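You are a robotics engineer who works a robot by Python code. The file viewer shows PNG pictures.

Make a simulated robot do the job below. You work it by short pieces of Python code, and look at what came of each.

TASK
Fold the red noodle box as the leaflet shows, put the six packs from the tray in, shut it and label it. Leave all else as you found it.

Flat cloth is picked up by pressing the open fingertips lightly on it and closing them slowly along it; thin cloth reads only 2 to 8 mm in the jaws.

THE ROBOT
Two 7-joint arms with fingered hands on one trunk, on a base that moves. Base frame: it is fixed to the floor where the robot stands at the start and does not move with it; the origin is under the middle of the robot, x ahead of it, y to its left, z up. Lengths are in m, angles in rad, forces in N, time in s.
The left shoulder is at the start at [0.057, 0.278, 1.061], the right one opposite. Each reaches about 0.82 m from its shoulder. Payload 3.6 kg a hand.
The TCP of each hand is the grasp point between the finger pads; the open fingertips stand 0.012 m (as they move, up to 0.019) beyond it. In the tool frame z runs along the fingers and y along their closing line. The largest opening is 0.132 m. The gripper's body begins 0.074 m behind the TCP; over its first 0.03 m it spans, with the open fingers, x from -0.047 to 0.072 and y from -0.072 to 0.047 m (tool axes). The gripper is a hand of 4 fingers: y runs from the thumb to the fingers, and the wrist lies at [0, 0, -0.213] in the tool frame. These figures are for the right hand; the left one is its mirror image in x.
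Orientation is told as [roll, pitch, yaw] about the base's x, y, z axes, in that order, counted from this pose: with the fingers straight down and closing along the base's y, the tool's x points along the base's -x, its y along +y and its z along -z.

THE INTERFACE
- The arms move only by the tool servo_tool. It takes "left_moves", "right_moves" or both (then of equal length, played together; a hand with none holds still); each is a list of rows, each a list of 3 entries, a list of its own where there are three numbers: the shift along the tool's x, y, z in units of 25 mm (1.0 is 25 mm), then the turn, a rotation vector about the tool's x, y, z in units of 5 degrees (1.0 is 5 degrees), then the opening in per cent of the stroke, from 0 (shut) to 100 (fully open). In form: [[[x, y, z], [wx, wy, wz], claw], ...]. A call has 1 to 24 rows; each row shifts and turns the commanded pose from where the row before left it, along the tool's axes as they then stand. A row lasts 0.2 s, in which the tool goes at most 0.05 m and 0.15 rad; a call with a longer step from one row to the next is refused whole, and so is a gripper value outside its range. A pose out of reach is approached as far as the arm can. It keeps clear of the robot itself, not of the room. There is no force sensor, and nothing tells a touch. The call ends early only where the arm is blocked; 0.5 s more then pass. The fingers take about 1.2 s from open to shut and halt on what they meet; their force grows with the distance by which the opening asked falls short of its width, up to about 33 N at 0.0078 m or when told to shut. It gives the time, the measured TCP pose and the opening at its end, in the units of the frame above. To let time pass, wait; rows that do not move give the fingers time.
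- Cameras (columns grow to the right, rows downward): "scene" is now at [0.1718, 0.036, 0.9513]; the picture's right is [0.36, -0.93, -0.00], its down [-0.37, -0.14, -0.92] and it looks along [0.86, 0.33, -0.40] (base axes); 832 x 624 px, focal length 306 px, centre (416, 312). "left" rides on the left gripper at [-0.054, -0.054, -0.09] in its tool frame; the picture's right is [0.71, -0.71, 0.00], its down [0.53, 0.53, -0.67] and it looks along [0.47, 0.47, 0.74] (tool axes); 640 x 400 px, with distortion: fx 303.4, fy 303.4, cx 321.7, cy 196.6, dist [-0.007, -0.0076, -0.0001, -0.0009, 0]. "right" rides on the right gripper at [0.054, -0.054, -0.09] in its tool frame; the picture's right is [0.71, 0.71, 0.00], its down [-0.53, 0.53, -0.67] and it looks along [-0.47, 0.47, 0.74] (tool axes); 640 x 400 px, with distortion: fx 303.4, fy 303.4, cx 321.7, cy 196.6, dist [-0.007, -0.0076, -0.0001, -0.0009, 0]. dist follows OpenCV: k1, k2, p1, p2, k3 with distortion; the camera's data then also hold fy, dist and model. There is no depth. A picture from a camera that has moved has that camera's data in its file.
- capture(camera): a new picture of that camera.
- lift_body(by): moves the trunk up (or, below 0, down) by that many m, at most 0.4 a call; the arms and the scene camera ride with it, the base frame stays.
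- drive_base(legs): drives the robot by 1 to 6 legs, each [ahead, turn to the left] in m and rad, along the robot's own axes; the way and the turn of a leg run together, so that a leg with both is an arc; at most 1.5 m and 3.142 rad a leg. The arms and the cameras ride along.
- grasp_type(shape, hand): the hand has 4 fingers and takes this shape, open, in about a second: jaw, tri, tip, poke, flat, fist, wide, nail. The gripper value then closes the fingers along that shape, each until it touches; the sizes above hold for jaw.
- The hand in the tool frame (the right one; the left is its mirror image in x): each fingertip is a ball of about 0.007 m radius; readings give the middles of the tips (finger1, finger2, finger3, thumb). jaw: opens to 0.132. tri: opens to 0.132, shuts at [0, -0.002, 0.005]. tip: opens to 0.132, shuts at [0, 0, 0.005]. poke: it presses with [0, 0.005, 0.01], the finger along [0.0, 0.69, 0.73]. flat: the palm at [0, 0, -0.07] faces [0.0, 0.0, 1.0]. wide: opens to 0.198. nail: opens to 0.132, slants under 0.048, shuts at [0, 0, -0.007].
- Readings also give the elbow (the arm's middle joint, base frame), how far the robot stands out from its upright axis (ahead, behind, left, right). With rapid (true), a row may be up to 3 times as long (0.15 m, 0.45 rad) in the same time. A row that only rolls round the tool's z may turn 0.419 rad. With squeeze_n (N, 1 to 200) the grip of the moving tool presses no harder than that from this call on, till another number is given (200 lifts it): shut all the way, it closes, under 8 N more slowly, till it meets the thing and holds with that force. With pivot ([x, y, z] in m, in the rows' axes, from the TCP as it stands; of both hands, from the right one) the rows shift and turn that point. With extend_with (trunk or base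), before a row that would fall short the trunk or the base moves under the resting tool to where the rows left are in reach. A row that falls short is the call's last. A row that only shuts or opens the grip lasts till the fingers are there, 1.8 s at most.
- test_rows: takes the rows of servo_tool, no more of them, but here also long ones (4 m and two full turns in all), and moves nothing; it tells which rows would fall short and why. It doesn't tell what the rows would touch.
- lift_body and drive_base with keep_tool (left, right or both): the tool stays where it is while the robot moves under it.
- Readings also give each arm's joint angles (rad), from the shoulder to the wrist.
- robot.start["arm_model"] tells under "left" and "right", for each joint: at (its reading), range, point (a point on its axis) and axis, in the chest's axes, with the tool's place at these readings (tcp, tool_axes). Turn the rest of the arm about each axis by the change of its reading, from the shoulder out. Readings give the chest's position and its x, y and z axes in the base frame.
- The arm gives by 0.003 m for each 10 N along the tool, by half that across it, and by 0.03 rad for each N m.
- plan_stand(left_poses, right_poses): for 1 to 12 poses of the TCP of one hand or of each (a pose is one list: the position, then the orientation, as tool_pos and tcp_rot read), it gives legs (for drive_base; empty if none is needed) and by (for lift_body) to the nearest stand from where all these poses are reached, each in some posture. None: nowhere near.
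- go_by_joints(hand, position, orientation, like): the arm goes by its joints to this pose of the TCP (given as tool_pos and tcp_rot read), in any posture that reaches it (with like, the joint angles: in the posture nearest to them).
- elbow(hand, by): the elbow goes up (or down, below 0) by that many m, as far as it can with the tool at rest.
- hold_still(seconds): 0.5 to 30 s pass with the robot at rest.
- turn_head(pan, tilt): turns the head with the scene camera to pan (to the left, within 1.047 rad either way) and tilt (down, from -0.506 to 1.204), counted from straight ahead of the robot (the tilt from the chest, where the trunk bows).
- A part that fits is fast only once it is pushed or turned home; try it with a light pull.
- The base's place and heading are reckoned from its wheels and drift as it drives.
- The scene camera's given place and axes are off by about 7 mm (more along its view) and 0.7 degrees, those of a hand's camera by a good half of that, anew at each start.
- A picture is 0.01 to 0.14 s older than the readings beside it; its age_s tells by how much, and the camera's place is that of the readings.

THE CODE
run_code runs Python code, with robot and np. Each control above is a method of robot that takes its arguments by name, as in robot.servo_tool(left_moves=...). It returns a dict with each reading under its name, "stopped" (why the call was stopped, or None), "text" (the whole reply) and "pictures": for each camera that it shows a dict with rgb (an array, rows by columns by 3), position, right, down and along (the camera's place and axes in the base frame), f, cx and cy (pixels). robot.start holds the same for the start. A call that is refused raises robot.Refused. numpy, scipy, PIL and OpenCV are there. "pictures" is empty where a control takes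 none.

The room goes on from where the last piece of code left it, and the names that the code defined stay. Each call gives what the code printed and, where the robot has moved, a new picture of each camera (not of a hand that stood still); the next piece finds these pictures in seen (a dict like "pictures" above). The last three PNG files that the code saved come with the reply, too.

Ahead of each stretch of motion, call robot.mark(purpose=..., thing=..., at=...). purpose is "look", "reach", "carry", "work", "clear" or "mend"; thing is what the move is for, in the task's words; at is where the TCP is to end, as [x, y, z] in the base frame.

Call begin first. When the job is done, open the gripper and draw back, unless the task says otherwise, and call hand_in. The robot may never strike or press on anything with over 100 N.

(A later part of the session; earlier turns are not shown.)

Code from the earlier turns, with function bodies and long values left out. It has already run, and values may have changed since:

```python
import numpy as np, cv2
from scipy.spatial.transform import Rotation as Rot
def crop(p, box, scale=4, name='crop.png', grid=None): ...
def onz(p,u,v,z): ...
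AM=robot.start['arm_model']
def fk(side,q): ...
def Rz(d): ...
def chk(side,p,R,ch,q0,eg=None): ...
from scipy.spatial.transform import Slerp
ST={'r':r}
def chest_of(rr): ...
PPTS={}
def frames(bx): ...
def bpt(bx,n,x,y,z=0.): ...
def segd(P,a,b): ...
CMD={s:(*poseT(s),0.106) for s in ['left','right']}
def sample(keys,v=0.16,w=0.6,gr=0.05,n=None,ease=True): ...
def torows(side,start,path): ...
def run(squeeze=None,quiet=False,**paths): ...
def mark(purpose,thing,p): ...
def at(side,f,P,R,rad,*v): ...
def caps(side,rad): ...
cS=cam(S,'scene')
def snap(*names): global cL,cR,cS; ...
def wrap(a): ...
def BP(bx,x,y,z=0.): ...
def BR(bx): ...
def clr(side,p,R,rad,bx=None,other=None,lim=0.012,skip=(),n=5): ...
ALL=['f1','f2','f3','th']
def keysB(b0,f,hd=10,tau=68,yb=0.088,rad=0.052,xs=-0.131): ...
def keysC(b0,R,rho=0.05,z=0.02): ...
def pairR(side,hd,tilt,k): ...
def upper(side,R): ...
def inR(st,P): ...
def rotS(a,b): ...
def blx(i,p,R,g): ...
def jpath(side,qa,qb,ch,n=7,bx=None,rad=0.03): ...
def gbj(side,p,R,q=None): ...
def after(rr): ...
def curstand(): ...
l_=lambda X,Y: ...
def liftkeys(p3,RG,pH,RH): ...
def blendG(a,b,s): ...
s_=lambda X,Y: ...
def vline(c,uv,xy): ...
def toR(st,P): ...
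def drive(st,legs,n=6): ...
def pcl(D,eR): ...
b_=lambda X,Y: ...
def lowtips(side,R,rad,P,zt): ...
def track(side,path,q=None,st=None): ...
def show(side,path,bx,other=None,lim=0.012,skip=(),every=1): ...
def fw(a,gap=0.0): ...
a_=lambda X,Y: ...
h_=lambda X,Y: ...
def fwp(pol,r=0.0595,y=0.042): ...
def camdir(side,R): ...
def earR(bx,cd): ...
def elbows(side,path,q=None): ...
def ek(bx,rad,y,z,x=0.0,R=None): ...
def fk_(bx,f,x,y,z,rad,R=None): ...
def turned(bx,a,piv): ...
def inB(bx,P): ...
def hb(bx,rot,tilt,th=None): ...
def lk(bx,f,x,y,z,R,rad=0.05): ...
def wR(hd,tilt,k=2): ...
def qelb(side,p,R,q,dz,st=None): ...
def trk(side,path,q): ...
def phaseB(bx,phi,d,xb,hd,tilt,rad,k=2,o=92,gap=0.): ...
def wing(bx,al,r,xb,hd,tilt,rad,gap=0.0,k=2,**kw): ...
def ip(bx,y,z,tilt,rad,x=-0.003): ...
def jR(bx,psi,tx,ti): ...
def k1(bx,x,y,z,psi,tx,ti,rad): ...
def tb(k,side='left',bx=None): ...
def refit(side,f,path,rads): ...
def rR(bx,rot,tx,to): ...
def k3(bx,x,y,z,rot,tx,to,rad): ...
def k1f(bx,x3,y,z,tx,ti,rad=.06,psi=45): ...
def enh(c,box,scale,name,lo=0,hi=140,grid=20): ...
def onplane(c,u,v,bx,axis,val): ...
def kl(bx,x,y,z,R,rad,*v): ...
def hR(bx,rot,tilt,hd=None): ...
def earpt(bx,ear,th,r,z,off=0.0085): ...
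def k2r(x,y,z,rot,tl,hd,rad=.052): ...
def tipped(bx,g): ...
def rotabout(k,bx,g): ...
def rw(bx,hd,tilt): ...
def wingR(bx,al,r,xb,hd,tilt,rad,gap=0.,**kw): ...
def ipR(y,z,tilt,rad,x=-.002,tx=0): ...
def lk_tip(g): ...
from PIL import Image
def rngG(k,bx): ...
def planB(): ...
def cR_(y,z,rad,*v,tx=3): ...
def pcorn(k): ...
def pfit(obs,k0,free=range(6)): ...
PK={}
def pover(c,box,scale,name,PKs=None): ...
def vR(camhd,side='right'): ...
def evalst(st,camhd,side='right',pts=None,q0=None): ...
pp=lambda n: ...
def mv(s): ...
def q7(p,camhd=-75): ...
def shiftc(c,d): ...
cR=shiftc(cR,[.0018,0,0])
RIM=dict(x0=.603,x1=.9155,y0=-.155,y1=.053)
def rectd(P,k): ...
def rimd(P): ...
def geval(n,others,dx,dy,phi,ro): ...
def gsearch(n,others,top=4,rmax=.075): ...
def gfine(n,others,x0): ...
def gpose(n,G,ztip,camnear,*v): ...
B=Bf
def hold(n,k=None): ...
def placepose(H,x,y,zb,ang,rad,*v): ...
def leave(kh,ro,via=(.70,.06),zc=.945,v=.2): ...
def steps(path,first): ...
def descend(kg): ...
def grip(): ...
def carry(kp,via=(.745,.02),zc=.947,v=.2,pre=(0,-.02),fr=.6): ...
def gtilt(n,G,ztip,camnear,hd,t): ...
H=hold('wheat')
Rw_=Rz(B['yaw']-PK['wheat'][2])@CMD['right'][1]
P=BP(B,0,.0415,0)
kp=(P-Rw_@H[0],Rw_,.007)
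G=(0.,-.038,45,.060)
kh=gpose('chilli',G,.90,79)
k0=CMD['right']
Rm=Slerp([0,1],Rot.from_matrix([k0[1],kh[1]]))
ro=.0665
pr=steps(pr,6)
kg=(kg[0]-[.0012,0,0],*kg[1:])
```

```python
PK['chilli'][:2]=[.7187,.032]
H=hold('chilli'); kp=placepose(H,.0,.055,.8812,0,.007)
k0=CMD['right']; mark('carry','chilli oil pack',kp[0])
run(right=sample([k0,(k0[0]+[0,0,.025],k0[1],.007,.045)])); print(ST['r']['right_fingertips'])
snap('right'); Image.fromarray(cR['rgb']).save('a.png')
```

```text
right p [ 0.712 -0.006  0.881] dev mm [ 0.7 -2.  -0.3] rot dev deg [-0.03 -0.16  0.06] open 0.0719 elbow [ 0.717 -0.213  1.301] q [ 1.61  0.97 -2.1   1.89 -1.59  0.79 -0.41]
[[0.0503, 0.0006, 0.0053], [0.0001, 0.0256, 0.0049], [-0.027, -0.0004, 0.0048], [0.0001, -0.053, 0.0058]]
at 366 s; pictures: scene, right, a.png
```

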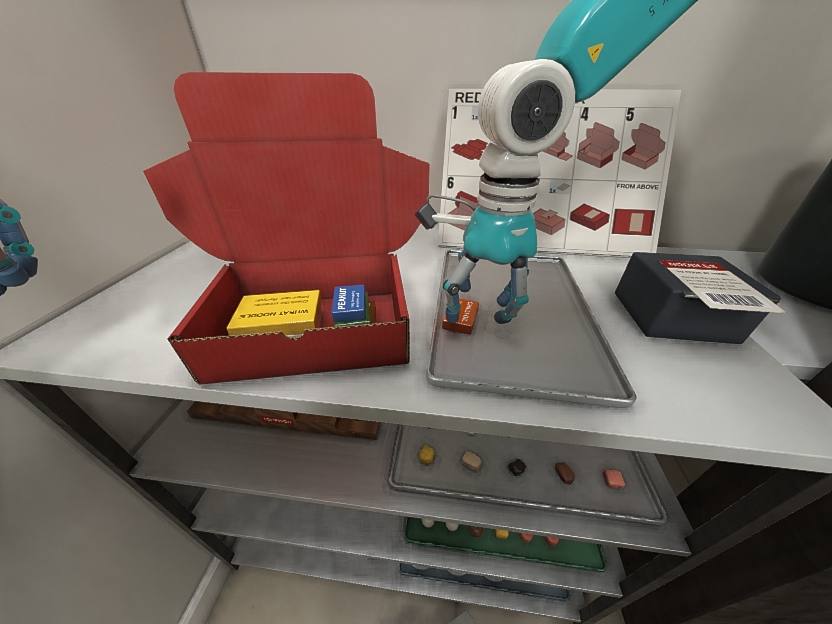

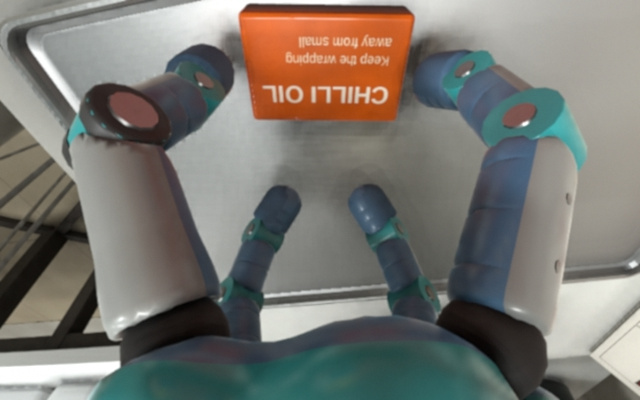

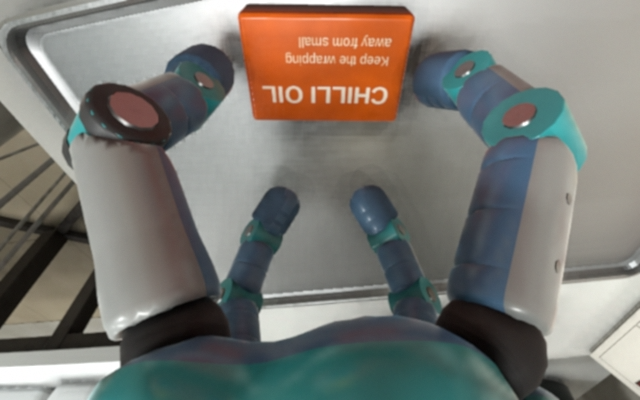

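```python
PK['chilli']=pfit([(cR,dict(NL=(239.5,11.5),FL=(414.5,14.5),FR=(395,121),NR=(254,119.5)))],PK['chilli'],[0,1,2,5])
print([onz(cR,*uv,.853).round(4) for uv in [(60,9),(100,1),(40,14)]])
crop(cR,(0,0,260,130),4.5,'a.png',10); crop(cS,(415,280,500,350),10,'b.png',10)
PK['chilli'][5]=.014
gsearch('chilli',[],4)
```

```text
[  0.719   0.026 -11.03    0.04    0.06    0.013] rms 0.53
[array([0.632, 0.064, 0.853]), array([0.647, 0.063, 0.853]), array([0.623, 0.064, 0.853])]
  chilli d(-0.000,-0.010) phi 75 ro 0.038 {'own': -1.8, 'env': -1.7, 'corner': 0.1, 'hull': 18.4, 'spread': 20.7} inc 15 [0.038 0.038 0.018 0.038] [1 0 1 0]
  chilli d(-0.004,-0.006) phi 57 ro 0.040 {'own': -1.0, 'env': -0.7, 'corner': 1.7, 'hull': 22.4, 'spread': 14.3} inc 57 [0.039 0.039 0.025 0.039] [1 0 1 1]
  chilli d(0.002,-0.012) phi 87 ro 0.038 {'own': -2.6, 'env': -2.8, 'corner': 6.2, 'hull': 17.4, 'spread': 24.0} inc 3 [0.039 0.039 0.015 0.035] [1 0 1 0]
  chilli d(0.028,-0.000) phi 45 ro 0.036 {'own': -3.0, 'env': -3.4, 'corner': 11.0, 'hull': -1.0, 'spread': 25.5} inc 45 [0.013 0.038 0.038 0.013] [0 1 1 0]
at 366 s; pictures: a.png, b.png
```

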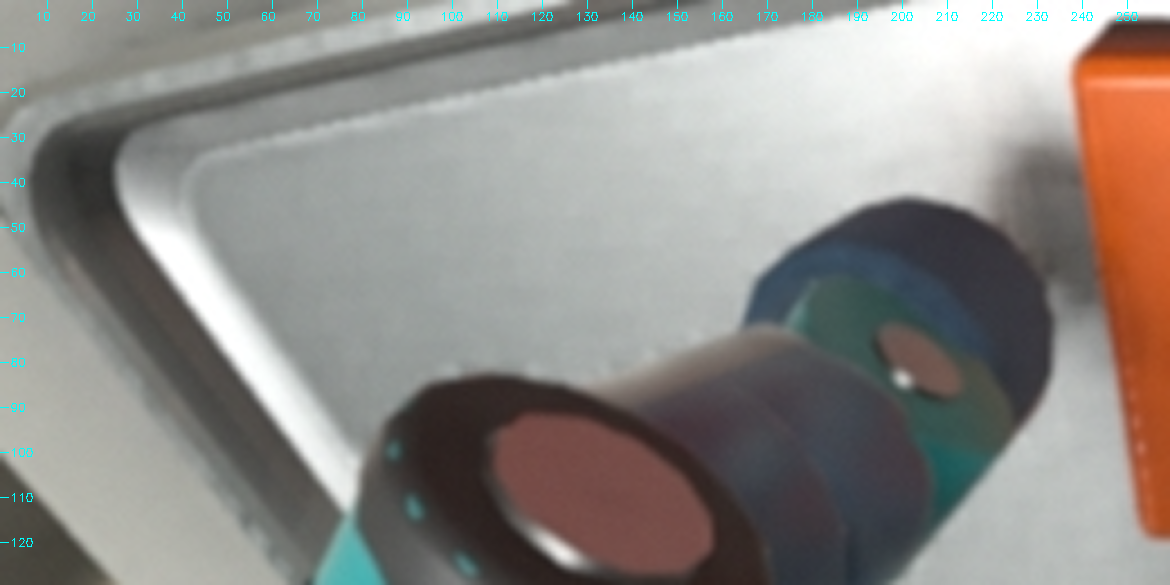

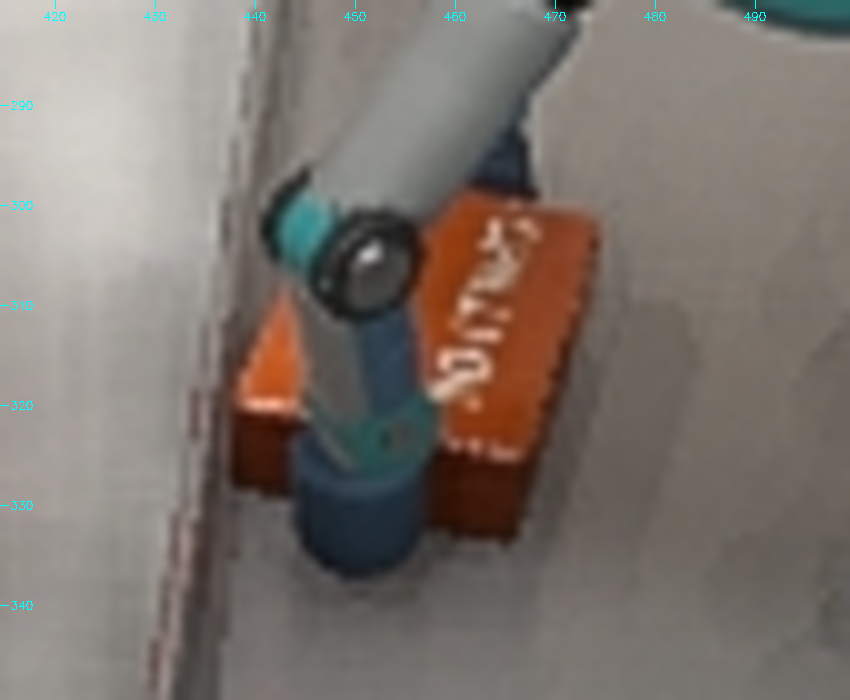

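```python
RIM['y1']=.0595
print([onz(cR,*uv,.853).round(4) for uv in [(60,15),(100,7)]],[onz(cR,*uv,.8435).round(4) for uv in [(60,30),(150,10)]])
gsearch('chilli',[],3)
for x0 in [(-.004,-.006,57,.042),(0,-.010,72,.042),(-.008,-.008,50,.046)]: gfine('chilli',[],x0)
```

```text
[array([0.63 , 0.062, 0.853]), array([0.646, 0.061, 0.853])] [array([0.619, 0.057, 0.844]), array([0.658, 0.056, 0.844])]
  chilli d(-0.000,-0.010) phi 75 ro 0.040 {'own': 0.1, 'env': -0.7, 'corner': 0.1, 'hull': 18.4, 'spread': 20.7} inc 15 [0.038 0.038 0.018 0.038] [1 0 1 0]
  chilli d(0.004,-0.014) phi 87 ro 0.042 {'own': -0.6, 'env': -0.8, 'corner': 4.3, 'hull': 16.0, 'spread': 28.0} inc 3 [0.041 0.041 0.013 0.033] [1 0 1 0]
  chilli d(0.002,-0.012) phi 57 ro 0.050 {'own': 1.4, 'env': 1.6, 'corner': 2.7, 'hull': 20.7, 'spread': 28.6} inc 57 [0.047 0.047 0.018 0.028] [1 0 1 1]
chilli d(-0.0020,-0.0087) phi 56 ro 0.0460 {'own': 1.0, 'env': 1.0, 'corner': 4.8, 'hull': 22.0, 'spread': 20.9} [0.043 0.042 0.022 0.033] [1 0 1 1]
chilli d(-0.0027,-0.0127) phi 66 ro 0.0453 {'own': 0.2, 'env': 0.2, 'corner': 0.5, 'hull': 18.1, 'spread': 27.7} [0.043 0.038 0.016 0.035] [1 0 1 1]
chilli d(-0.0040,-0.0073) phi 56 ro 0.0440 {'own': 0.6, 'env': 0.7, 'corner': 4.8, 'hull': 22.0, 'spread': 17.7} [0.041 0.04  0.024 0.035] [1 0 1 1]
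at 366 s; pictures: none, as the robot has not moved
```

```python
G=(0.,-.0105,56.5,.0485)
kg=gpose('chilli',G,.852,90); kg=(kg[0]-[.0012,-.0003,0],*kg[1:])
pr=sample([(*CMD['right'][:2],kg[2]),(kg[0]+[0,-.002,.018],kg[1],kg[2],.05),(*kg,.035)])
mark('mend','chilli oil pack (grip it anew)',kg[0])
run(right=pr); print(ST['r']['right_fingertips']); snap('right'); c1=cR
Image.fromarray(cR['rgb']).save('b.png')
grip(); snap('right','scene'); pover(cR,(0,0,640,400),2,'a.png',{'p':PK['chilli']})
```

```text
right p [0.716 0.017 0.857] dev mm [-0.3  1.1  0.3] rot dev deg [-0.12  0.12 -0.2 ] open 0.0823 elbow [ 0.723 -0.191  1.275] q [ 1.55  0.88 -2.08  1.78 -1.57  0.79 -0.62]
[[0.0479, 0.0007, 0.0053], [0.0, 0.0474, 0.0051], [-0.0478, 0.0002, 0.005], [0.0001, -0.0484, 0.0052]]
right p [0.716 0.017 0.857] dev mm [-0.4  0.8  0.4] rot dev deg [-0.12  0.12 -0.2 ] open 0.0632 elbow [ 0.723 -0.191  1.275] q [ 1.56  0.88 -2.08  1.78 -1.57  0.79 -0.62]
[[0.0395, -0.0003, 0.0049], [0.0006, 0.0385, 0.0044], [-0.0397, -0.0008, 0.0049], [-0.0006, -0.0374, 0.005]]
at 369 s; pictures: scene, right, b.png, a.png
```

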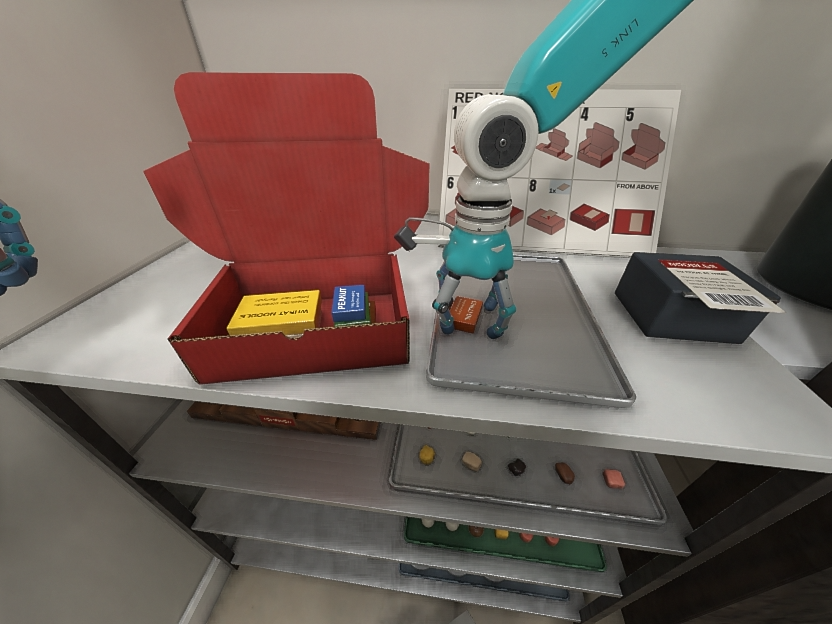

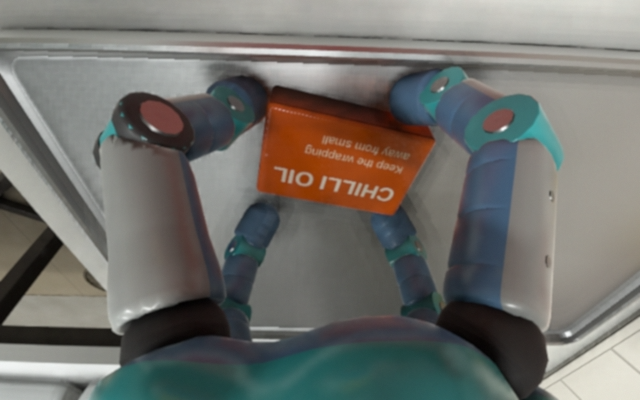

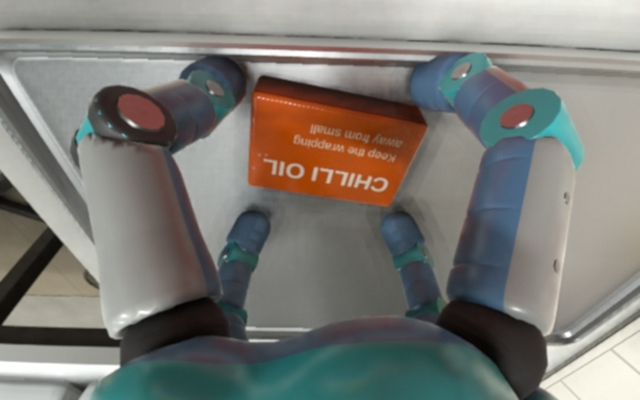

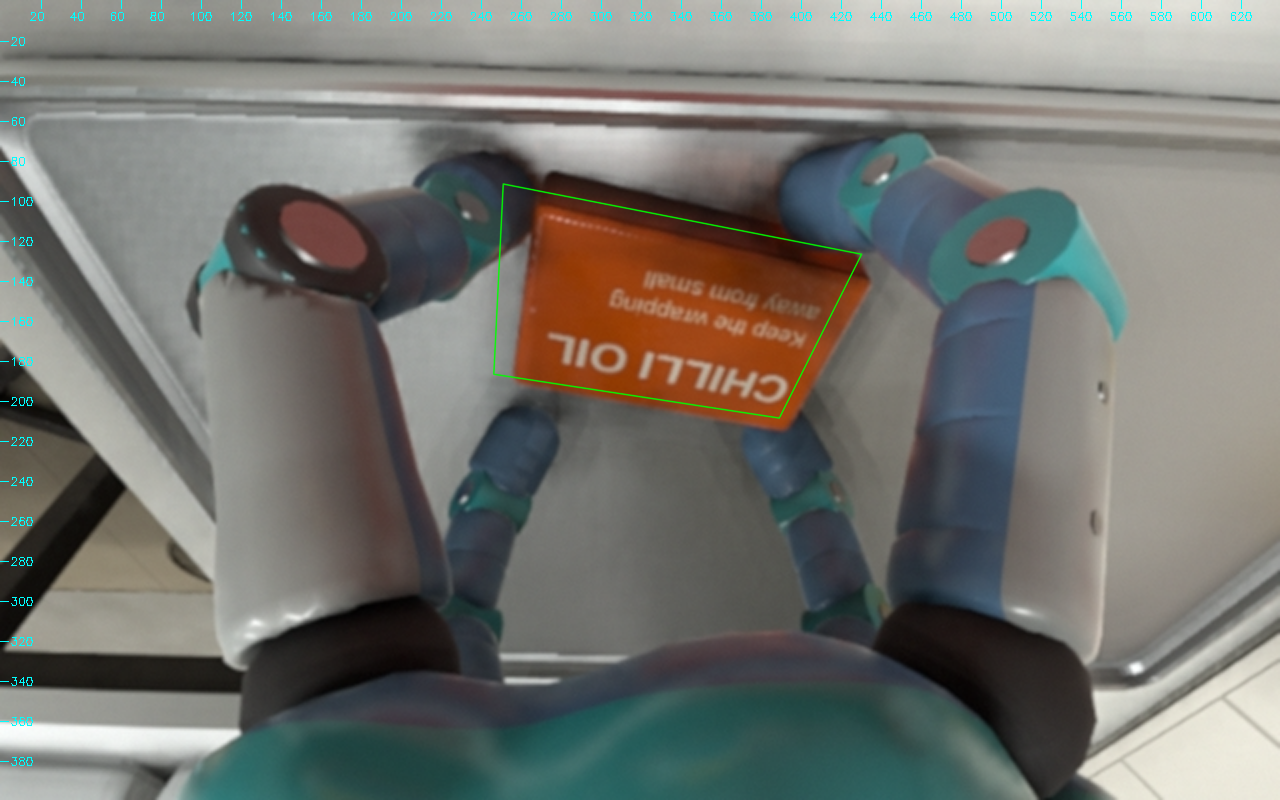

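```python
rr=robot.hold_still(seconds=1.2); ST['r']=rr; print(rr['right_fingertips'],rr['right_opening'])
snap('right'); pover(cR,(0,0,640,400),2,'a.png',{'p':PK['chilli']})
```

```text
[[0.038, 0.0003, 0.005], [0.0006, 0.0385, 0.0044], [-0.0243, 0.0004, 0.0048], [0.0, -0.0363, 0.0066]] 0.0555
at 370 s; pictures: scene, right, a.png
```

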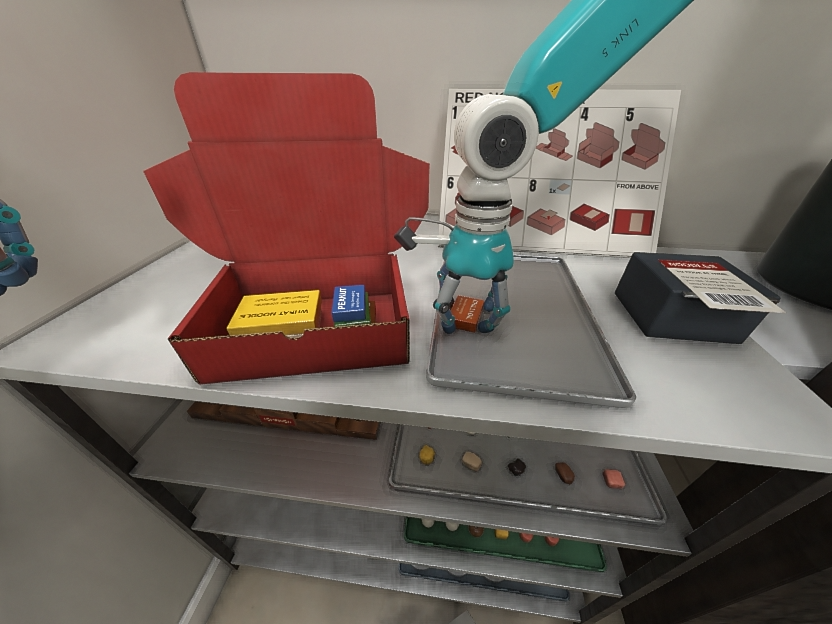

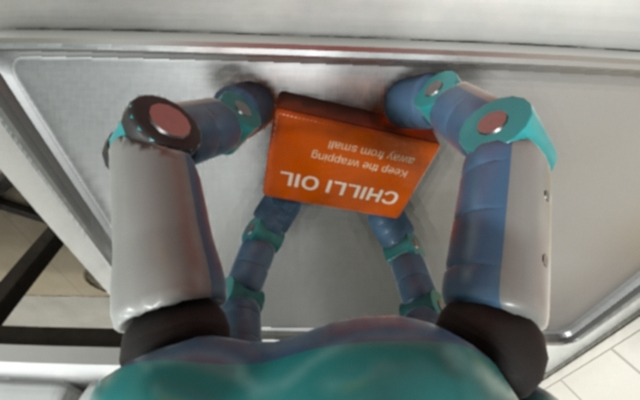

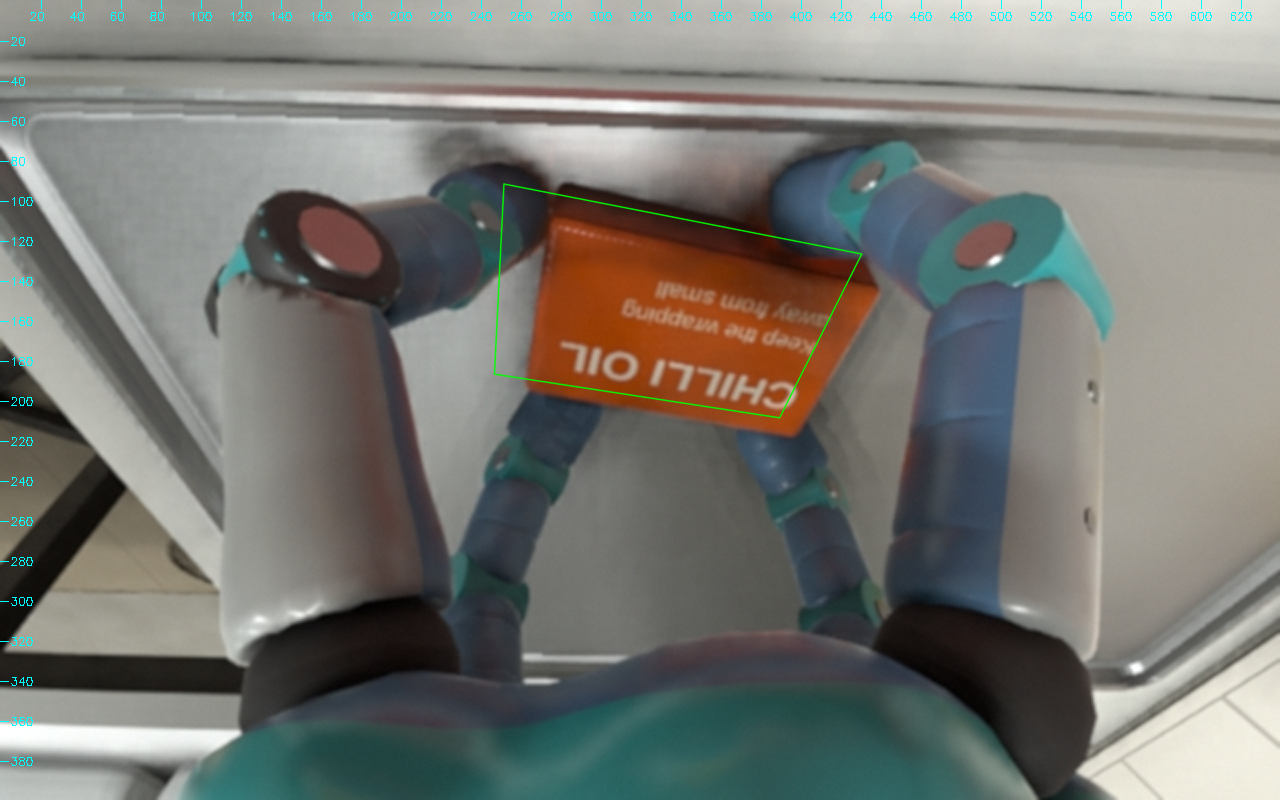

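```python
PK['chilli']=pfit([(cR,dict(NL=(275,108),FL=(439,144),FR=(397.5,218),NR=(263.5,195)))],PK['chilli'],[0,1,2])
H=hold('chilli'); kp=placepose(H,.0,.045,.8812,0,.007)
k0=CMD['right']; mark('carry','chilli oil pack',kp[0])
run(right=[k0]*2+sample([k0,(k0[0]+[0,0,.025],k0[1],.007,.045)])); print(ST['r']['right_fingertips'])
snap('right'); Image.fromarray(cR['rgb']).save('a.png')
```

```text
[  0.725   0.02  -12.615   0.04    0.06    0.014] rms 1.56
right p [0.718 0.015 0.882] dev mm [ 2.3 -0.9 -0.2] rot dev deg [-0.12  0.12 -0.2 ] open 0.0499 elbow [ 0.723 -0.198  1.292] q [ 1.6   0.92 -2.06  1.82 -1.54  0.83 -0.64]
[[0.038, 0.0003, 0.005], [0.0001, 0.031, 0.0043], [-0.0178, -0.0005, 0.004], [0.0004, -0.0305, 0.0044]]
at 372 s; pictures: scene, right, a.png
```

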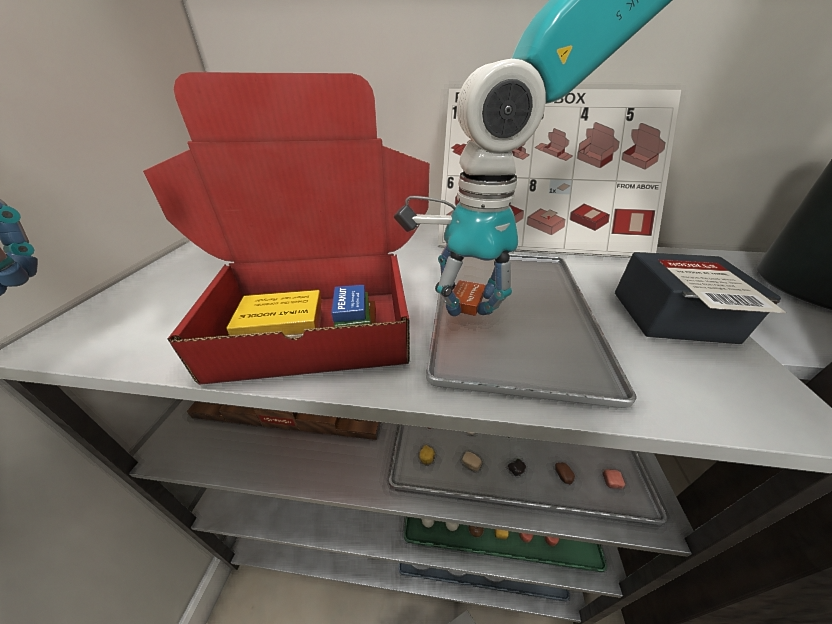

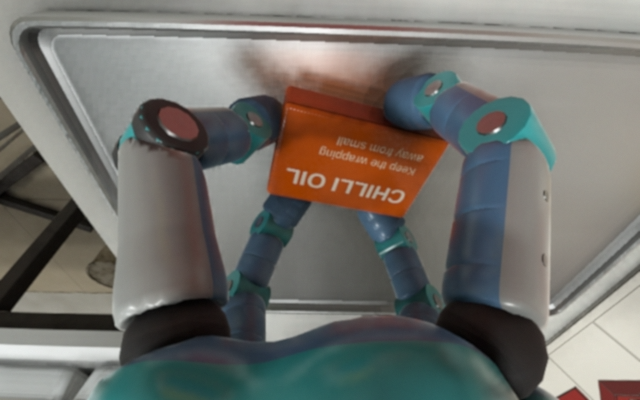

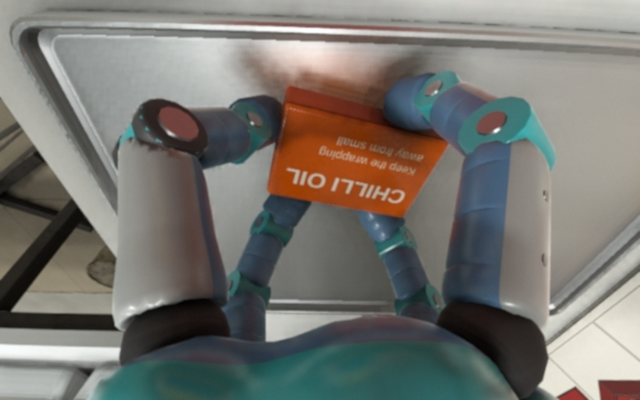

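```python
kp=placepose(H,-.002,.043,.8812,0,.007)
k0=CMD['right']; Rm=Slerp([0,1],Rot.from_matrix([k0[1],kp[1]]))
pr=sample([k0,(np.array([.705,.04,.93]),Rm(.3).as_matrix(),.007,.13),(np.array([.68,.13,.945]),Rm(.7).as_matrix(),.007,.16),(np.array([*(kp[0][:2]+[0,-.018]),.93]),kp[1],.007,.15),(kp[0]+[0,0,.012],kp[1],.007,.1),(*kp,.05)])
print(len(pr)); show('right',[(a,b,.046) for a,b,c in pr],B,other=('left',*CMD['left']),lim=.014,skip=('packs','table','base','tray')); track('right',pr)
mark('carry','chilli oil pack',kp[0])
run(right=pr); print(ST['r']['right_fingertips'])
snap('right','scene'); crop(cS,(150,200,430,390),4.2,'a.png',10)
```

```text
13
  11 [0.655 0.257 0.899] tht/front:14
  12 [0.655 0.257 0.895] tht/front:14
right rows 13 elbow y -0.199..-0.004 z min 1.23 margin 0.51 (joint 3 row 0) err 0.0002 q end [ 1.59  0.22 -1.82  1.03 -1.28  1.1  -1.21] max dq 0.13
right p [0.655 0.257 0.895] dev mm [ 0.5  0.1 -0.4] rot dev deg [ 0.06 -0.2  -0.01] open 0.0492 elbow [ 0.642 -0.004  1.236] q [ 1.59  0.22 -1.82  1.04 -1.29  1.1  -1.21]
[[0.0374, -0.0001, 0.0037], [0.0001, 0.031, 0.0043], [-0.0178, -0.0005, 0.004], [-0.0003, -0.0295, 0.0034]]
at 375 s; pictures: scene, right, a.png
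```

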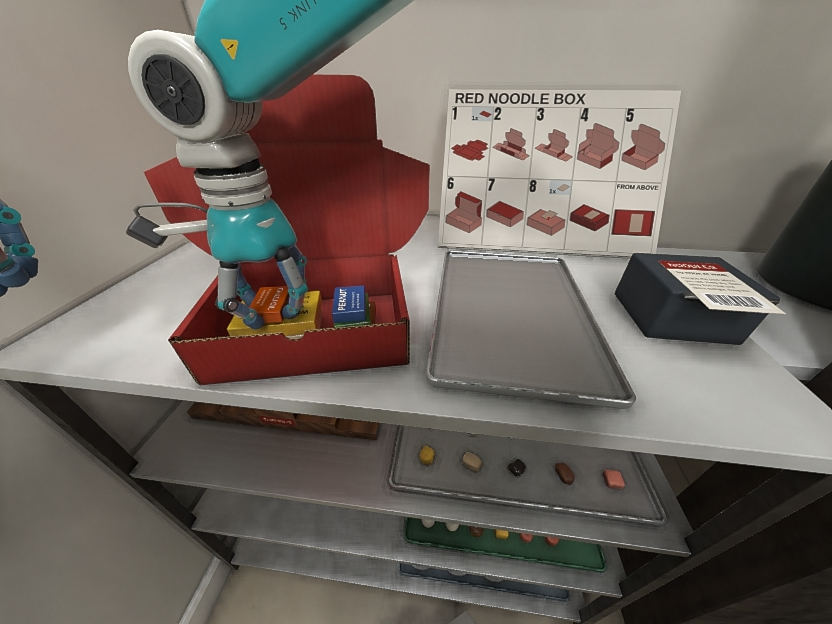

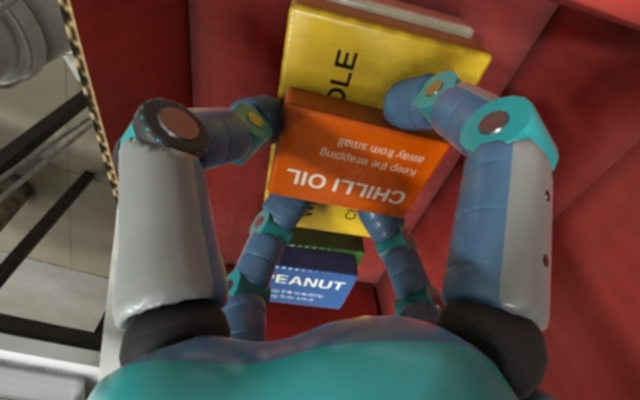

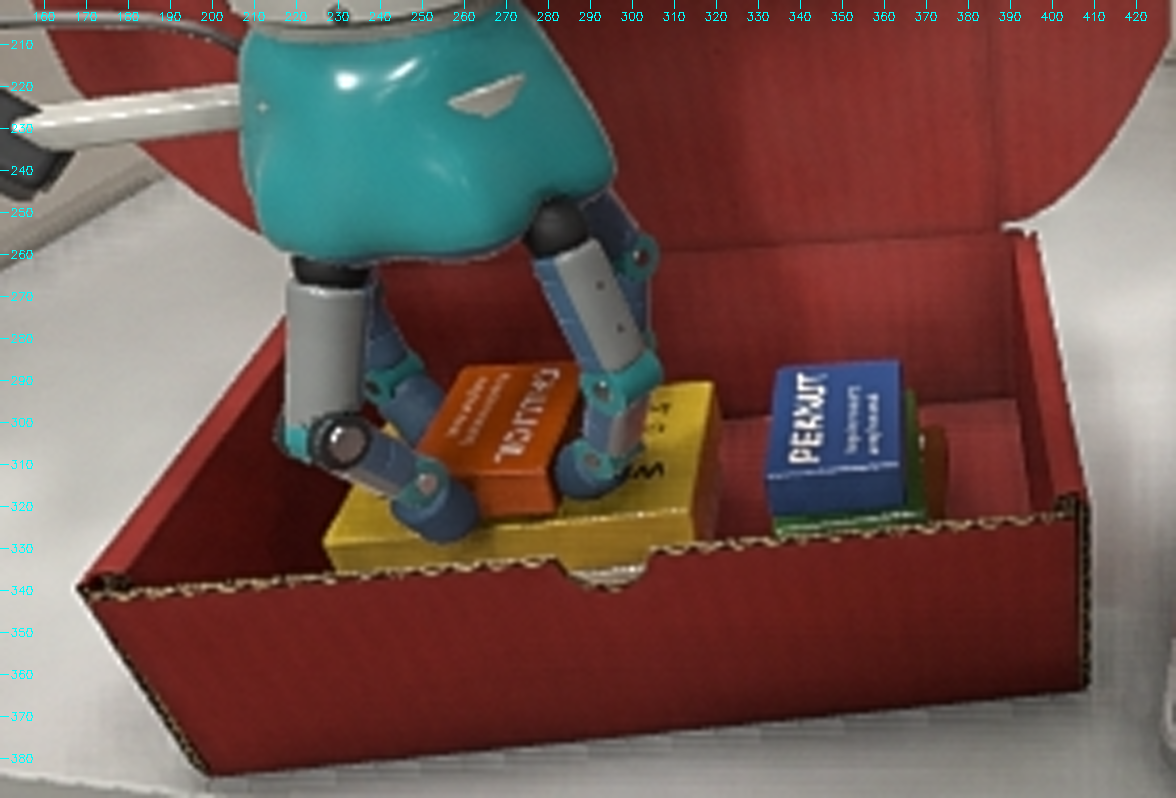

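```python
def camR(side,z,c):
    "tool axis z, camera toward c"
    z=np.array(z,float)/np.linalg.norm(z); c=np.array(c,float)-z*(z@c); c/=np.linalg.norm(c); ct=np.array([1 if side=='right' else -1,-1,0])/2**.5; Z=np.array([0,0,1.])
    return np.stack([c,np.cross(z,c),z],1)@np.stack([ct,np.cross(Z,ct),Z],1).T
def tuckK(phi,ax,rad,*v,w=.022,y=.035,bx=None,up=0.):
    bx=bx or B; P=bpt(dict(bx,tuck=phi),'tuck',.2945+w,y)+[0,0,up]; a=np.radians(ax); z=BR(bx)@[np.sin(a),0,-np.cos(a)]
    return at('left',ALL,P,camR('left',z,BR(bx)@[0,-1,0]),rad,*v)
def flapK(side,phi,az,pitch,rad,*v,w=.028,u=.095,bx=None,camk=0,off=(0,0,0)):
    bx=bx or B; s=1 if side=='left' else -1; pn='dL' if s>0 else 'dR'
    P=bpt(dict(bx,**{pn:phi}),pn,.1455+u,s*(.1075+w))+BR(bx)@(np.array(off)*[1,s,1])
    a,g=np.radians(az),np.radians(pitch); z=np.array([np.sin(a)*np.cos(g),-s*np.cos(a)*np.cos(g),-np.sin(g)])
    Rn=frames(dict(bx,**{pn:phi}))[pn][0]; m=-Rn[:,2]; z=BR(bx)@z; m=m-z*(z@m); up=np.cross(z,m); up*=np.sign(up[2])
    return at(side,ALL,P,camR(side,z,[m,up,-m,-up][camk]),rad,*v)
for phi,ax in [(0,18),(0,22),(0,26),(45,70),(90,105),(90,115)]: print(phi,ax,clr('left',*tuckK(phi,ax,.0105),dict(B,tuck=phi),lim=.02))
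Bk=dict(B,tuck=45)
for pitch in (30,40):
  for phi,az in [(0,25),(0,32),(0,38),(45,80),(92,80),(92,60)]:
    k=flapK('left',phi,az,pitch,.0105); bx=dict(Bk,dL=phi,dR=phi); F=frames(bx)['dL']; P=PPTS['dL']@F[0].T+F[1]
    print(pitch,phi,az,'links',round(min(segd(P,k[0]+k[1]@a,k[0]+k[1]@b).min()-rr-.001 for nm,a,b,rr in caps('left',.0105) if nm[-1] in 'pm')*1000,1),clr('left',*k,bx,skip=('dL',),lim=.015))
```

```text
0 18 tht/tuck:-3 f3t/lid:11
0 22 f1t/tuck:-3 f3t/lid:10
0 26 f1t/tuck:-3 f3t/lid:10
45 70 f1t/tuck:-3 f3t/lid:10
90 105 tht/tuck:-3 tht/lid:10
90 115 f1t/tuck:-3 f3t/lid:9
30 0 25 links 2.3 f3t/lid:13 wristb/wall:44
30 0 32 links 0.1 f3t/lid:12
30 0 38 links -2.3 f3t/lid:11
30 45 80 links -1.2 f3t/lid:12
30 92 80 links 5.2 tht/lid:14
30 92 60 links -0.1 tht/lid:12
40 0 25 links 3.2 f3t/lid:12
40 0 32 links 1.5 f3t/lid:12
40 0 38 links -0.2 f3t/lid:11
40 45 80 links 0.7 f3t/lid:11
40 92 80 links 5.5 tht/lid:13
40 92 60 links 1.3 tht/lid:12
at 375 s; pictures: none, as the robot has not moved
```

```python
def links(side,k,bx,pn):
    F=frames(bx)[pn]; P=PPTS[pn]@F[0].T+F[1]
    return round(min(segd(P,k[0]+k[1]@a,k[0]+k[1]@b).min()-rr-.001 for nm,a,b,rr in caps(side,k[2]) if nm[-1] in 'pm' and nm[0] in 'ft')*1000,1)
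print([(a,links('left',tuckK(0,a,.0105),B,'tuck')) for a in (15,20,25,30)])
kT0=tuckK(0,18,.03); kTpre=tuckK(0,18,.03,up=.06)
print('pre',kTpre[0],'cur',CMD['left'][0])
pa=sample([CMD['left'],(np.array([.60,.35,1.11]),Slerp([0,1],Rot.from_matrix([CMD['left'][1],kT0[1]]))(.6).as_matrix(),.02),kTpre,kT0]); q=track('left',pa)
pf=sample([tuckK(p,a,.007) for p,a in [(0,18),(0,26),(22,49),(45,72),(68,90),(90,105)]]); qT=track('left',pf,q)
print(elbows('left',pf,q))
B40=dict(Bk,lid=B['lid']+49)
def flappath(side,camk):
    return [flapK(side,p,a,g,.007,camk=camk) for p,a,g in [(0,28,38),(0,37,38),(22,59,38),(45,80,38),(70,80,38),(92,76,38)]]+[flapK(side,92,a,g,.007,camk=camk,bx=dict(B,lid=B['lid']+l)) for l,a,g in [(17,72,31),(33,66,22),(49,60,14)]]
for side,q0_,cur in [('left',qT,pf[-1]),('right',None,CMD['right'])]:
    for camk in range(4):
        ks=flappath(side,camk); print(side,camk,'turn %.0f'%np.degrees(np.linalg.norm(Rot.from_matrix(cur[1].T@ks[0][1]).as_rotvec())))
        q=track(side,sample([cur,ks[0]]),q0_); track(side,sample(ks),q)
```

```text
[(15, np.float64(4.2)), (20, np.float64(2.7)), (25, np.float64(1.1)), (30, np.float64(-1.7))]
pre [0.74  0.277 1.146] cur [0.555 0.425 0.985]
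left rows 13 elbow y 0.338..0.508 z min 1.14 margin 0.24 (joint 6 row 5) err 0.0001 q end [ 1.57  0.12 -0.96  0.85  1.12 -1.51  1.44] max dq 0.23
left rows 14 elbow y 0.359..0.435 z min 1.07 margin 0.31 (joint 7 row 13) err 0.0001 q end [ 1.    0.29 -1.4   1.49 -0.93 -1.18  2.69] max dq 0.20
[0.359 0.379 0.397 0.411 0.421 0.428 0.433 0.435 0.435 0.432 0.428 0.421 0.413 0.408]
left 0 turn 154
left rows 24 elbow y 0.408..0.429 z min 1.06 margin 0.28 (joint 7 row 11) err 0.0000 q end [ 1.02  0.27 -0.3   0.9   1.33 -1.32  2.54] max dq 0.11
left rows 18 elbow y 0.192..0.423 z min 0.95 margin 0.03 (joint 7 row 3) err 0.2693 q end [ 0.21 -0.37  0.18  1.73  0.74 -1.12  2.97] max dq 0.28
left 1 turn 94
left rows 15 elbow y 0.407..0.503 z min 1.08 margin 0.03 (joint 3 row 13) err 0.0811 q end [ 1.79  0.36 -2.54  0.93  0.92  0.88  2.97] max dq 0.32
left rows 18 elbow y 0.409..0.505 z min 1.00 margin 0.03 (joint 3 row 0) err 0.0580 q end [ 0.49  0.58 -0.8   1.74  0.56 -0.32  2.73] max dq 0.55
left 2 turn 84
left rows 14 elbow y 0.420..0.506 z min 1.08 margin 0.18 (joint 7 row 7) err 0.0002 q end [ 1.26  0.55 -1.18  0.91 -0.94  0.91  2.45] max dq 0.23
left rows 18 elbow y 0.393..0.520 z min 1.13 margin 0.03 (joint 7 row 3) err 0.0002 q end [ 0.98  0.8  -1.49  1.76 -0.77 -0.41  2.97] max dq 0.49
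left 3 turn 137
left rows 22 elbow y 0.407..0.481 z min 1.08 margin 0.03 (joint 7 row 9) err 0.0813 q end [ 1.79  0.36 -2.54  0.93 -2.22 -0.88  2.97] max dq 0.18
left rows 18 elbow y 0.409..0.505 z min 1.00 margin 0.03 (joint 3 row 0) err 0.0582 q end [ 0.49  0.58 -0.8   1.74 -2.59  0.32  2.73] max dq 0.55
right 0 turn 120
right rows 19 elbow y -0.246..-0.013 z min 1.23 margin 0.07 (joint 3 row 18) err 0.0002 q end [ 1.92  1.   -2.5   1.91 -1.02 -0.33  0.3 ] max dq 0.27
right rows 18 elbow y -0.204..-0.069 z min 1.25 margin 0.03 (joint 3 row 0) err 0.0002 q end [ 1.62  0.45 -2.47  2.15 -0.18 -1.71  0.48] max dq 0.32
right 1 turn 56
right rows 10 elbow y -0.308..-0.022 z min 1.24 margin 0.59 (joint 4 row 9) err 0.0001 q end [ 1.35  1.25 -1.68  1.93 -2.27  0.24 -0.37] max dq 0.17
right rows 18 elbow y -0.316..0.037 z min 1.14 margin 0.03 (joint 5 row 11) err 0.0760 q end [ 1.86  0.04 -2.54  2.16 -2.83  1.72  2.56] max dq 0.81
right 2 turn 83
right rows 14 elbow y -0.288..-0.014 z min 1.24 margin 0.09 (joint 5 row 13) err 0.0000 q end [ 1.55  1.22 -1.95  1.92 -2.77  0.16 -1.34] max dq 0.15
right rows 18 elbow y -0.289..0.037 z min 1.21 margin 0.03 (joint 5 row 13) err 0.0759 q end [ 1.86  0.04 -2.54  2.16 -2.83  1.72  0.99] max dq 0.76
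right 3 turn 160
right rows 25 elbow y -0.286..-0.006 z min 1.24 margin 0.03 (joint 5 row 17) err 0.0002 q end [ 1.57  1.21 -1.97  1.92 -2.83  0.15 -2.85] max dq 0.28
right rows 18 elbow y -0.287..0.037 z min 1.22 margin 0.03 (joint 5 row 0) err 0.0759 q end [ 1.86  0.04 -2.54  2.16 -2.83  1.72 -0.58] max dq 0.76
at 375 s; pictures: none, as the robot has not moved
```

```python
def trackq(side,path,q,ch=None):
    ch=ch or chest_of(ST['r']); rng=np.array(AM[side]['range']); Q=[];E=[];Er=0
    for p,R,g in path:
        q,e,el,d=chk(side,p,R,ch,q); Q.append(q); E.append(el); Er=max(Er,e)
        if e>.005: return None
    Q=np.array(Q); E=np.array(E); return Q,E,np.minimum(Q-rng[:,0],rng[:,1]-Q).min(),np.abs(np.diff(Q,axis=0)).max()
def postures(side,path,n=60,seed=0,ch=None,top=4):
    rs=np.random.RandomState(seed); rng=np.array(AM[side]['range']); ch=ch or chest_of(ST['r']); out=[]
    for i in range(n):
        q=rs.uniform(rng[:,0]*.9,rng[:,1]*.9)
        for j in range(3): q,e,el,d=chk(side,*path[0][:2],ch,q)
        if e>.001: continue
        r=trackq(side,path,q,ch)
        if r is None: continue
        Q,E,m,dq=r
        if (side=='left' and E[:,1].max()>.535) or (side=='right' and ((E[:,1]<-.38)&(E[:,0]>.46)).any()): continue
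        out.append((min(m,.4)-max(0,dq-.25),Q,E,m,dq))
    out.sort(key=lambda o:-o[0]); kept=[]
    for o in out:
        if any(np.abs(o[1][0]-k[1][0]).max()<.6 for k in kept): continue
        kept.append(o); print('  m %.2f dq %.2f'%(o[3],o[4]),'q0',o[1][0].round(2),'q1',o[1][-1].round(2),'el0',o[2][0].round(2),'el1',o[2][-1].round(2))
        if len(kept)>=top: break
    return kept
PS={}
for side in ('left','right'):
    for camk in range(4):
        print(side,camk); PS[side,camk]=postures(side,sample(flappath(side,camk)),n=50,top=3)
```

```text
left 0
  m 0.34 dq 0.25 q0 [ 1.7   0.52 -2.23  1.01  0.43  0.67 -1.34] q1 [ 0.79  0.76 -1.23  1.75 -0.46 -0.29 -0.65] el0 [0.35 0.45 1.29] el1 [0.18 0.5  1.08]
  m 0.29 dq 0.27 q0 [ 1.53  0.61 -1.81  1.01 -0.2   0.64 -1.  ] q1 [ 1.12  0.8  -1.68  1.76 -0.86 -0.51  0.04] el0 [0.32 0.47 1.25] el1 [0.23 0.52 1.16]
  m 0.03 dq 0.26 q0 [ 0.95  0.16 -0.08  1.   -2.07  1.39 -0.6 ] q1 [ 0.35  0.39 -0.56  1.74 -2.31  0.48  0.65] el0 [0.32 0.4  1.08] el1 [0.15 0.4  0.97]
left 1
  m 0.30 dq 0.21 q0 [ 1.    0.35 -0.47  1.    1.42 -1.19  1.04] q1 [ 0.36  0.41 -0.57  1.74  0.82 -0.47  2.25] el0 [0.31 0.44 1.1 ] el1 [0.15 0.4  0.97]
  m 0.28 dq 0.27 q0 [ 1.52  0.61 -1.8   1.01 -0.21  0.64 -2.56] q1 [ 1.13  0.8  -1.69  1.76 -0.86 -0.52 -1.52] el0 [0.32 0.47 1.25] el1 [0.23 0.52 1.16]
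  m 0.08 dq 0.23 q0 [ 1.02  0.39 -0.56  1.   -1.63  1.14 -2.09] q1 [ 0.41  0.48 -0.67  1.74 -2.4   0.4  -0.72] el0 [0.31 0.45 1.11] el1 [0.15 0.42 0.98]
left 2
  m 0.45 dq 0.20 q0 [ 0.98  0.3  -0.37  1.    1.33 -1.25 -0.54] q1 [ 0.31  0.31 -0.47  1.73  0.87 -0.56  0.52] el0 [0.31 0.43 1.09] el1 [0.15 0.37 0.95]
  m 0.38 dq 0.26 q0 [ 1.67  0.54 -2.15  1.01  0.32  0.65  1.86] q1 [ 0.83  0.78 -1.29  1.75 -0.55 -0.31  2.62] el0 [0.34 0.45 1.28] el1 [0.19 0.51 1.09]
  m 0.68 dq 0.49 q0 [ 1.2   0.57 -1.08  1.01  2.02 -0.87 -0.58] q1 [ 0.63  0.69 -1.01  1.75  0.05 -0.25  1.83] el0 [0.3  0.48 1.17] el1 [0.17 0.48 1.04]
left 3
  m 0.50 dq 0.20 q0 [ 0.99  0.33 -0.42  1.    1.38 -1.22 -2.1 ] q1 [ 0.33  0.36 -0.52  1.73  0.85 -0.51 -0.97] el0 [0.31 0.43 1.1 ] el1 [0.15 0.39 0.96]
  m 0.41 dq 0.26 q0 [ 1.67  0.54 -2.15  1.01  0.32  0.65  0.29] q1 [ 0.83  0.78 -1.29  1.75 -0.55 -0.31  1.05] el0 [0.34 0.45 1.28] el1 [0.19 0.51 1.09]
  m 0.15 dq 0.25 q0 [ 1.46  0.62 -1.66  1.01 -0.43  0.67  0.69] q1 [ 1.3   0.76 -1.92  1.75 -0.91 -0.66  1.83] el0 [0.32 0.48 1.23] el1 [0.26 0.51 1.2 ]
right 0
  m 0.31 dq 0.20 q0 [ 0.51  0.83 -0.44  1.94  0.97 -0.99 -2.66] q1 [ 0.04  0.44 -0.67  2.15 -0.51 -0.82 -1.31] el0 [ 0.65 -0.32  1.06] el1 [ 0.49 -0.31  0.94]
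  m 0.29 dq 0.20 q0 [ 1.09  1.23 -1.33  1.96  0.88 -0.45 -2.07] q1 [ 0.54  0.81 -1.24  2.16 -0.6  -1.18 -0.64] el0 [ 0.71 -0.33  1.23] el1 [ 0.64 -0.3   1.04]
  m 0.29 dq 0.21 q0 [ 1.67  1.17 -2.1   1.96 -0.02 -0.24 -0.9 ] q1 [ 1.32  0.72 -2.12  2.16 -0.4  -1.59  0.07] el0 [ 0.71 -0.27  1.32] el1 [ 0.72 -0.17  1.19]
right 1
  m 0.29 dq 0.21 q0 [ 1.7   1.16 -2.14  1.96 -0.12 -0.24 -2.35] q1 [ 1.39  0.67 -2.2   2.16 -0.37 -1.62 -1.42] el0 [ 0.71 -0.27  1.33] el1 [ 0.71 -0.15  1.21]
  m 0.15 dq 0.20 q0 [ 0.4   0.3   0.02  1.93  0.74 -1.44  1.64] q1 [-0.17  0.04 -0.38  2.13 -0.21 -0.64  2.7 ] el0 [ 0.57 -0.22  0.97] el1 [ 0.37 -0.25  0.92]
  m 0.03 dq 0.19 q0 [ 0.64 -0.37  0.68  1.95  0.21 -1.8   0.97] q1 [-0.21 -0.06 -0.32  2.13 -0.11 -0.62  2.52] el0 [ 0.48 -0.04  1.  ] el1 [ 0.35 -0.23  0.92]
right 2
  m 0.31 dq 0.20 q0 [ 0.49  0.8  -0.41  1.94  0.96 -1.02  0.46] q1 [ 0.02  0.41 -0.64  2.14 -0.5  -0.8   1.79] el0 [ 0.64 -0.31  1.05] el1 [ 0.48 -0.31  0.94]
  m 0.29 dq 0.20 q0 [ 1.07  1.23 -1.3   1.96  0.9  -0.47  1.04] q1 [ 0.52  0.8  -1.22  2.16 -0.6  -1.17  2.48] el0 [ 0.7  -0.33  1.22] el1 [ 0.64 -0.3   1.04]
  m 0.03 dq 0.19 q0 [ 0.46 -0.07  0.32  1.94  0.49 -1.68 -0.25] q1 [-0.21 -0.06 -0.33  2.13 -0.11 -0.62  0.95] el0 [ 0.52 -0.12  0.96] el1 [ 0.35 -0.23  0.92]
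right 3
  m 0.32 dq 0.21 q0 [ 0.41  0.53 -0.16  1.93  0.86 -1.26 -1.32] q1 [-0.1   0.21 -0.49  2.14 -0.36 -0.69 -0.12] el0 [ 0.61 -0.27  1.  ] el1 [ 0.42 -0.28  0.93]
  m 0.30 dq 0.21 q0 [ 0.82  1.15 -0.97  1.96  0.98 -0.63 -0.75] q1 [ 0.33  0.71 -1.    2.16 -0.6  -1.05  0.71] el0 [ 0.69 -0.34  1.17] el1 [ 0.59 -0.32  1.  ]
  m 0.29 dq 0.22 q0 [ 1.61  1.2  -2.02  1.96  0.15 -0.25  0.47] q1 [ 1.2   0.78 -1.99  2.16 -0.46 -1.53  1.52] el0 [ 0.71 -0.28  1.31] el1 [ 0.71 -0.2   1.17]
at 375 s; pictures: none, as the robot has not moved
```

```python
def fkT(side,q,ch=None):
    c,C=ch or chest_of(ST['r']); pp,RR,pts,axs=fk(side,q); return C@pp+c,C@RR,C@pts[3]+c
def jkeys(side,q0,q1,k0,k1,n=8,v=.17):
    "keys along a straight line in joint space, pinned to the end poses"
    a=fkT(side,q0); b=fkT(side,q1); out=[]
    da,db=k0[0]-a[0],k1[0]-b[0]; ra,rb=Rot.from_matrix(k0[1]@a[1].T).as_rotvec(),Rot.from_matrix(k1[1]@b[1].T).as_rotvec()
    for s in np.linspace(0,1,n+1)[1:]:
        p,R,_=fkT(side,q0+(q1-q0)*s); out.append((p+da*(1-s)+db*s,Rot.from_rotvec(ra*(1-s)+rb*s).as_matrix()@R,k0[2]+(k1[2]-k0[2])*s,v))
    return out
def rowmax(side,path):
    r=torows(side,CMD[side],path); return round(max(np.linalg.norm(x[0]) for x in r)*.025,3),round(np.radians(5*max(np.linalg.norm(x[1]) for x in r)),3)
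k0=CMD['right']; ro=.046
ka=(k0[0]+[0,-.02,.05],k0[1],ro,.14); kb=(np.array([.675,.11,.965]),k0[1],ro,.17)
qb=track('right',sample([k0,ka,kb]))
for camk in (0,1):
    kpre=flapK('right',0,28,38,.03,w=.09,camk=camk); qg=PS['right',camk][2 if camk==0 else 0][1][0]
    qg,e,el,d=chk('right',*kpre[:2],chest_of(ST['r']),qg); print(camk,qg.round(2))
    keysR=[(k0[0],k0[1],ro),ka,kb]+jkeys('right',qb,qg,kb,kpre)
    pr=[(k0[0],k0[1],ro)]+sample(keysR,w=.62); print(len(pr),rowmax('right',pr)); show('right',pr[2:],B,lim=.025,skip=('packs','table','base','tray')); track('right',pr)
    if camk==0: pr0=pr
    else: pr1=pr
```

```text
right rows 9 elbow y -0.138..-0.006 z min 1.24 margin 0.63 (joint 2 row 0) err 0.0002 q end [ 1.73  0.76 -1.88  1.76 -1.38  1.02 -1.03] max dq 0.15
0 [ 1.58  1.37 -2.04  1.95 -0.12 -0.03 -0.93]
26 (np.float64(0.044), np.float64(0.12))
  13 [0.67  0.112 0.988] cam/tuck:23
  14 [0.679 0.112 0.992] cam/tuck:15
  15 [0.69  0.111 0.997] cam/tuck:19
  16 [0.702 0.109 1.001] f1p/dR:17
  17 [0.716 0.105 1.004] f1p/dR:8
  18 [0.731 0.099 1.007] f1m/dR:3
  19 [0.747 0.092 1.009] f1t/dR:-3 tht/lid:23
  20 [0.763 0.082 1.01 ] f1t/dR:-3
  21 [0.78  0.07  1.009] tht/dR:-9
  22 [0.794 0.057 1.009] tht/dR:9
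  23 [0.803 0.05  1.008] f3t/dR:13
right rows 26 elbow y -0.326..-0.005 z min 1.23 margin 0.45 (joint 3 row 25) err 0.0002 q end [ 1.62  1.35 -2.11  1.95 -0.86 -0.05 -0.17] max dq 0.17
1 [ 1.58  1.36 -2.05  1.95 -0.24 -0.03 -2.38]
19 (np.float64(0.044), np.float64(0.12))
  12 [0.715 0.103 1.   ] f2p/dR:23
  13 [0.74  0.094 1.005] f2t/dR:10 f1t/lid:20
  14 [0.766 0.079 1.007] f1t/dR:-7
  15 [0.79  0.061 1.008] f1t/dR:4
  16 [0.803 0.05  1.008] tht/dR:13
right rows 19 elbow y -0.350..-0.005 z min 1.23 margin 0.56 (joint 4 row 18) err 0.0002 q end [ 1.37  1.4  -1.77  1.95 -1.86  0.12 -0.83] max dq 0.36
at 375 s; pictures: none, as the robot has not moved
```

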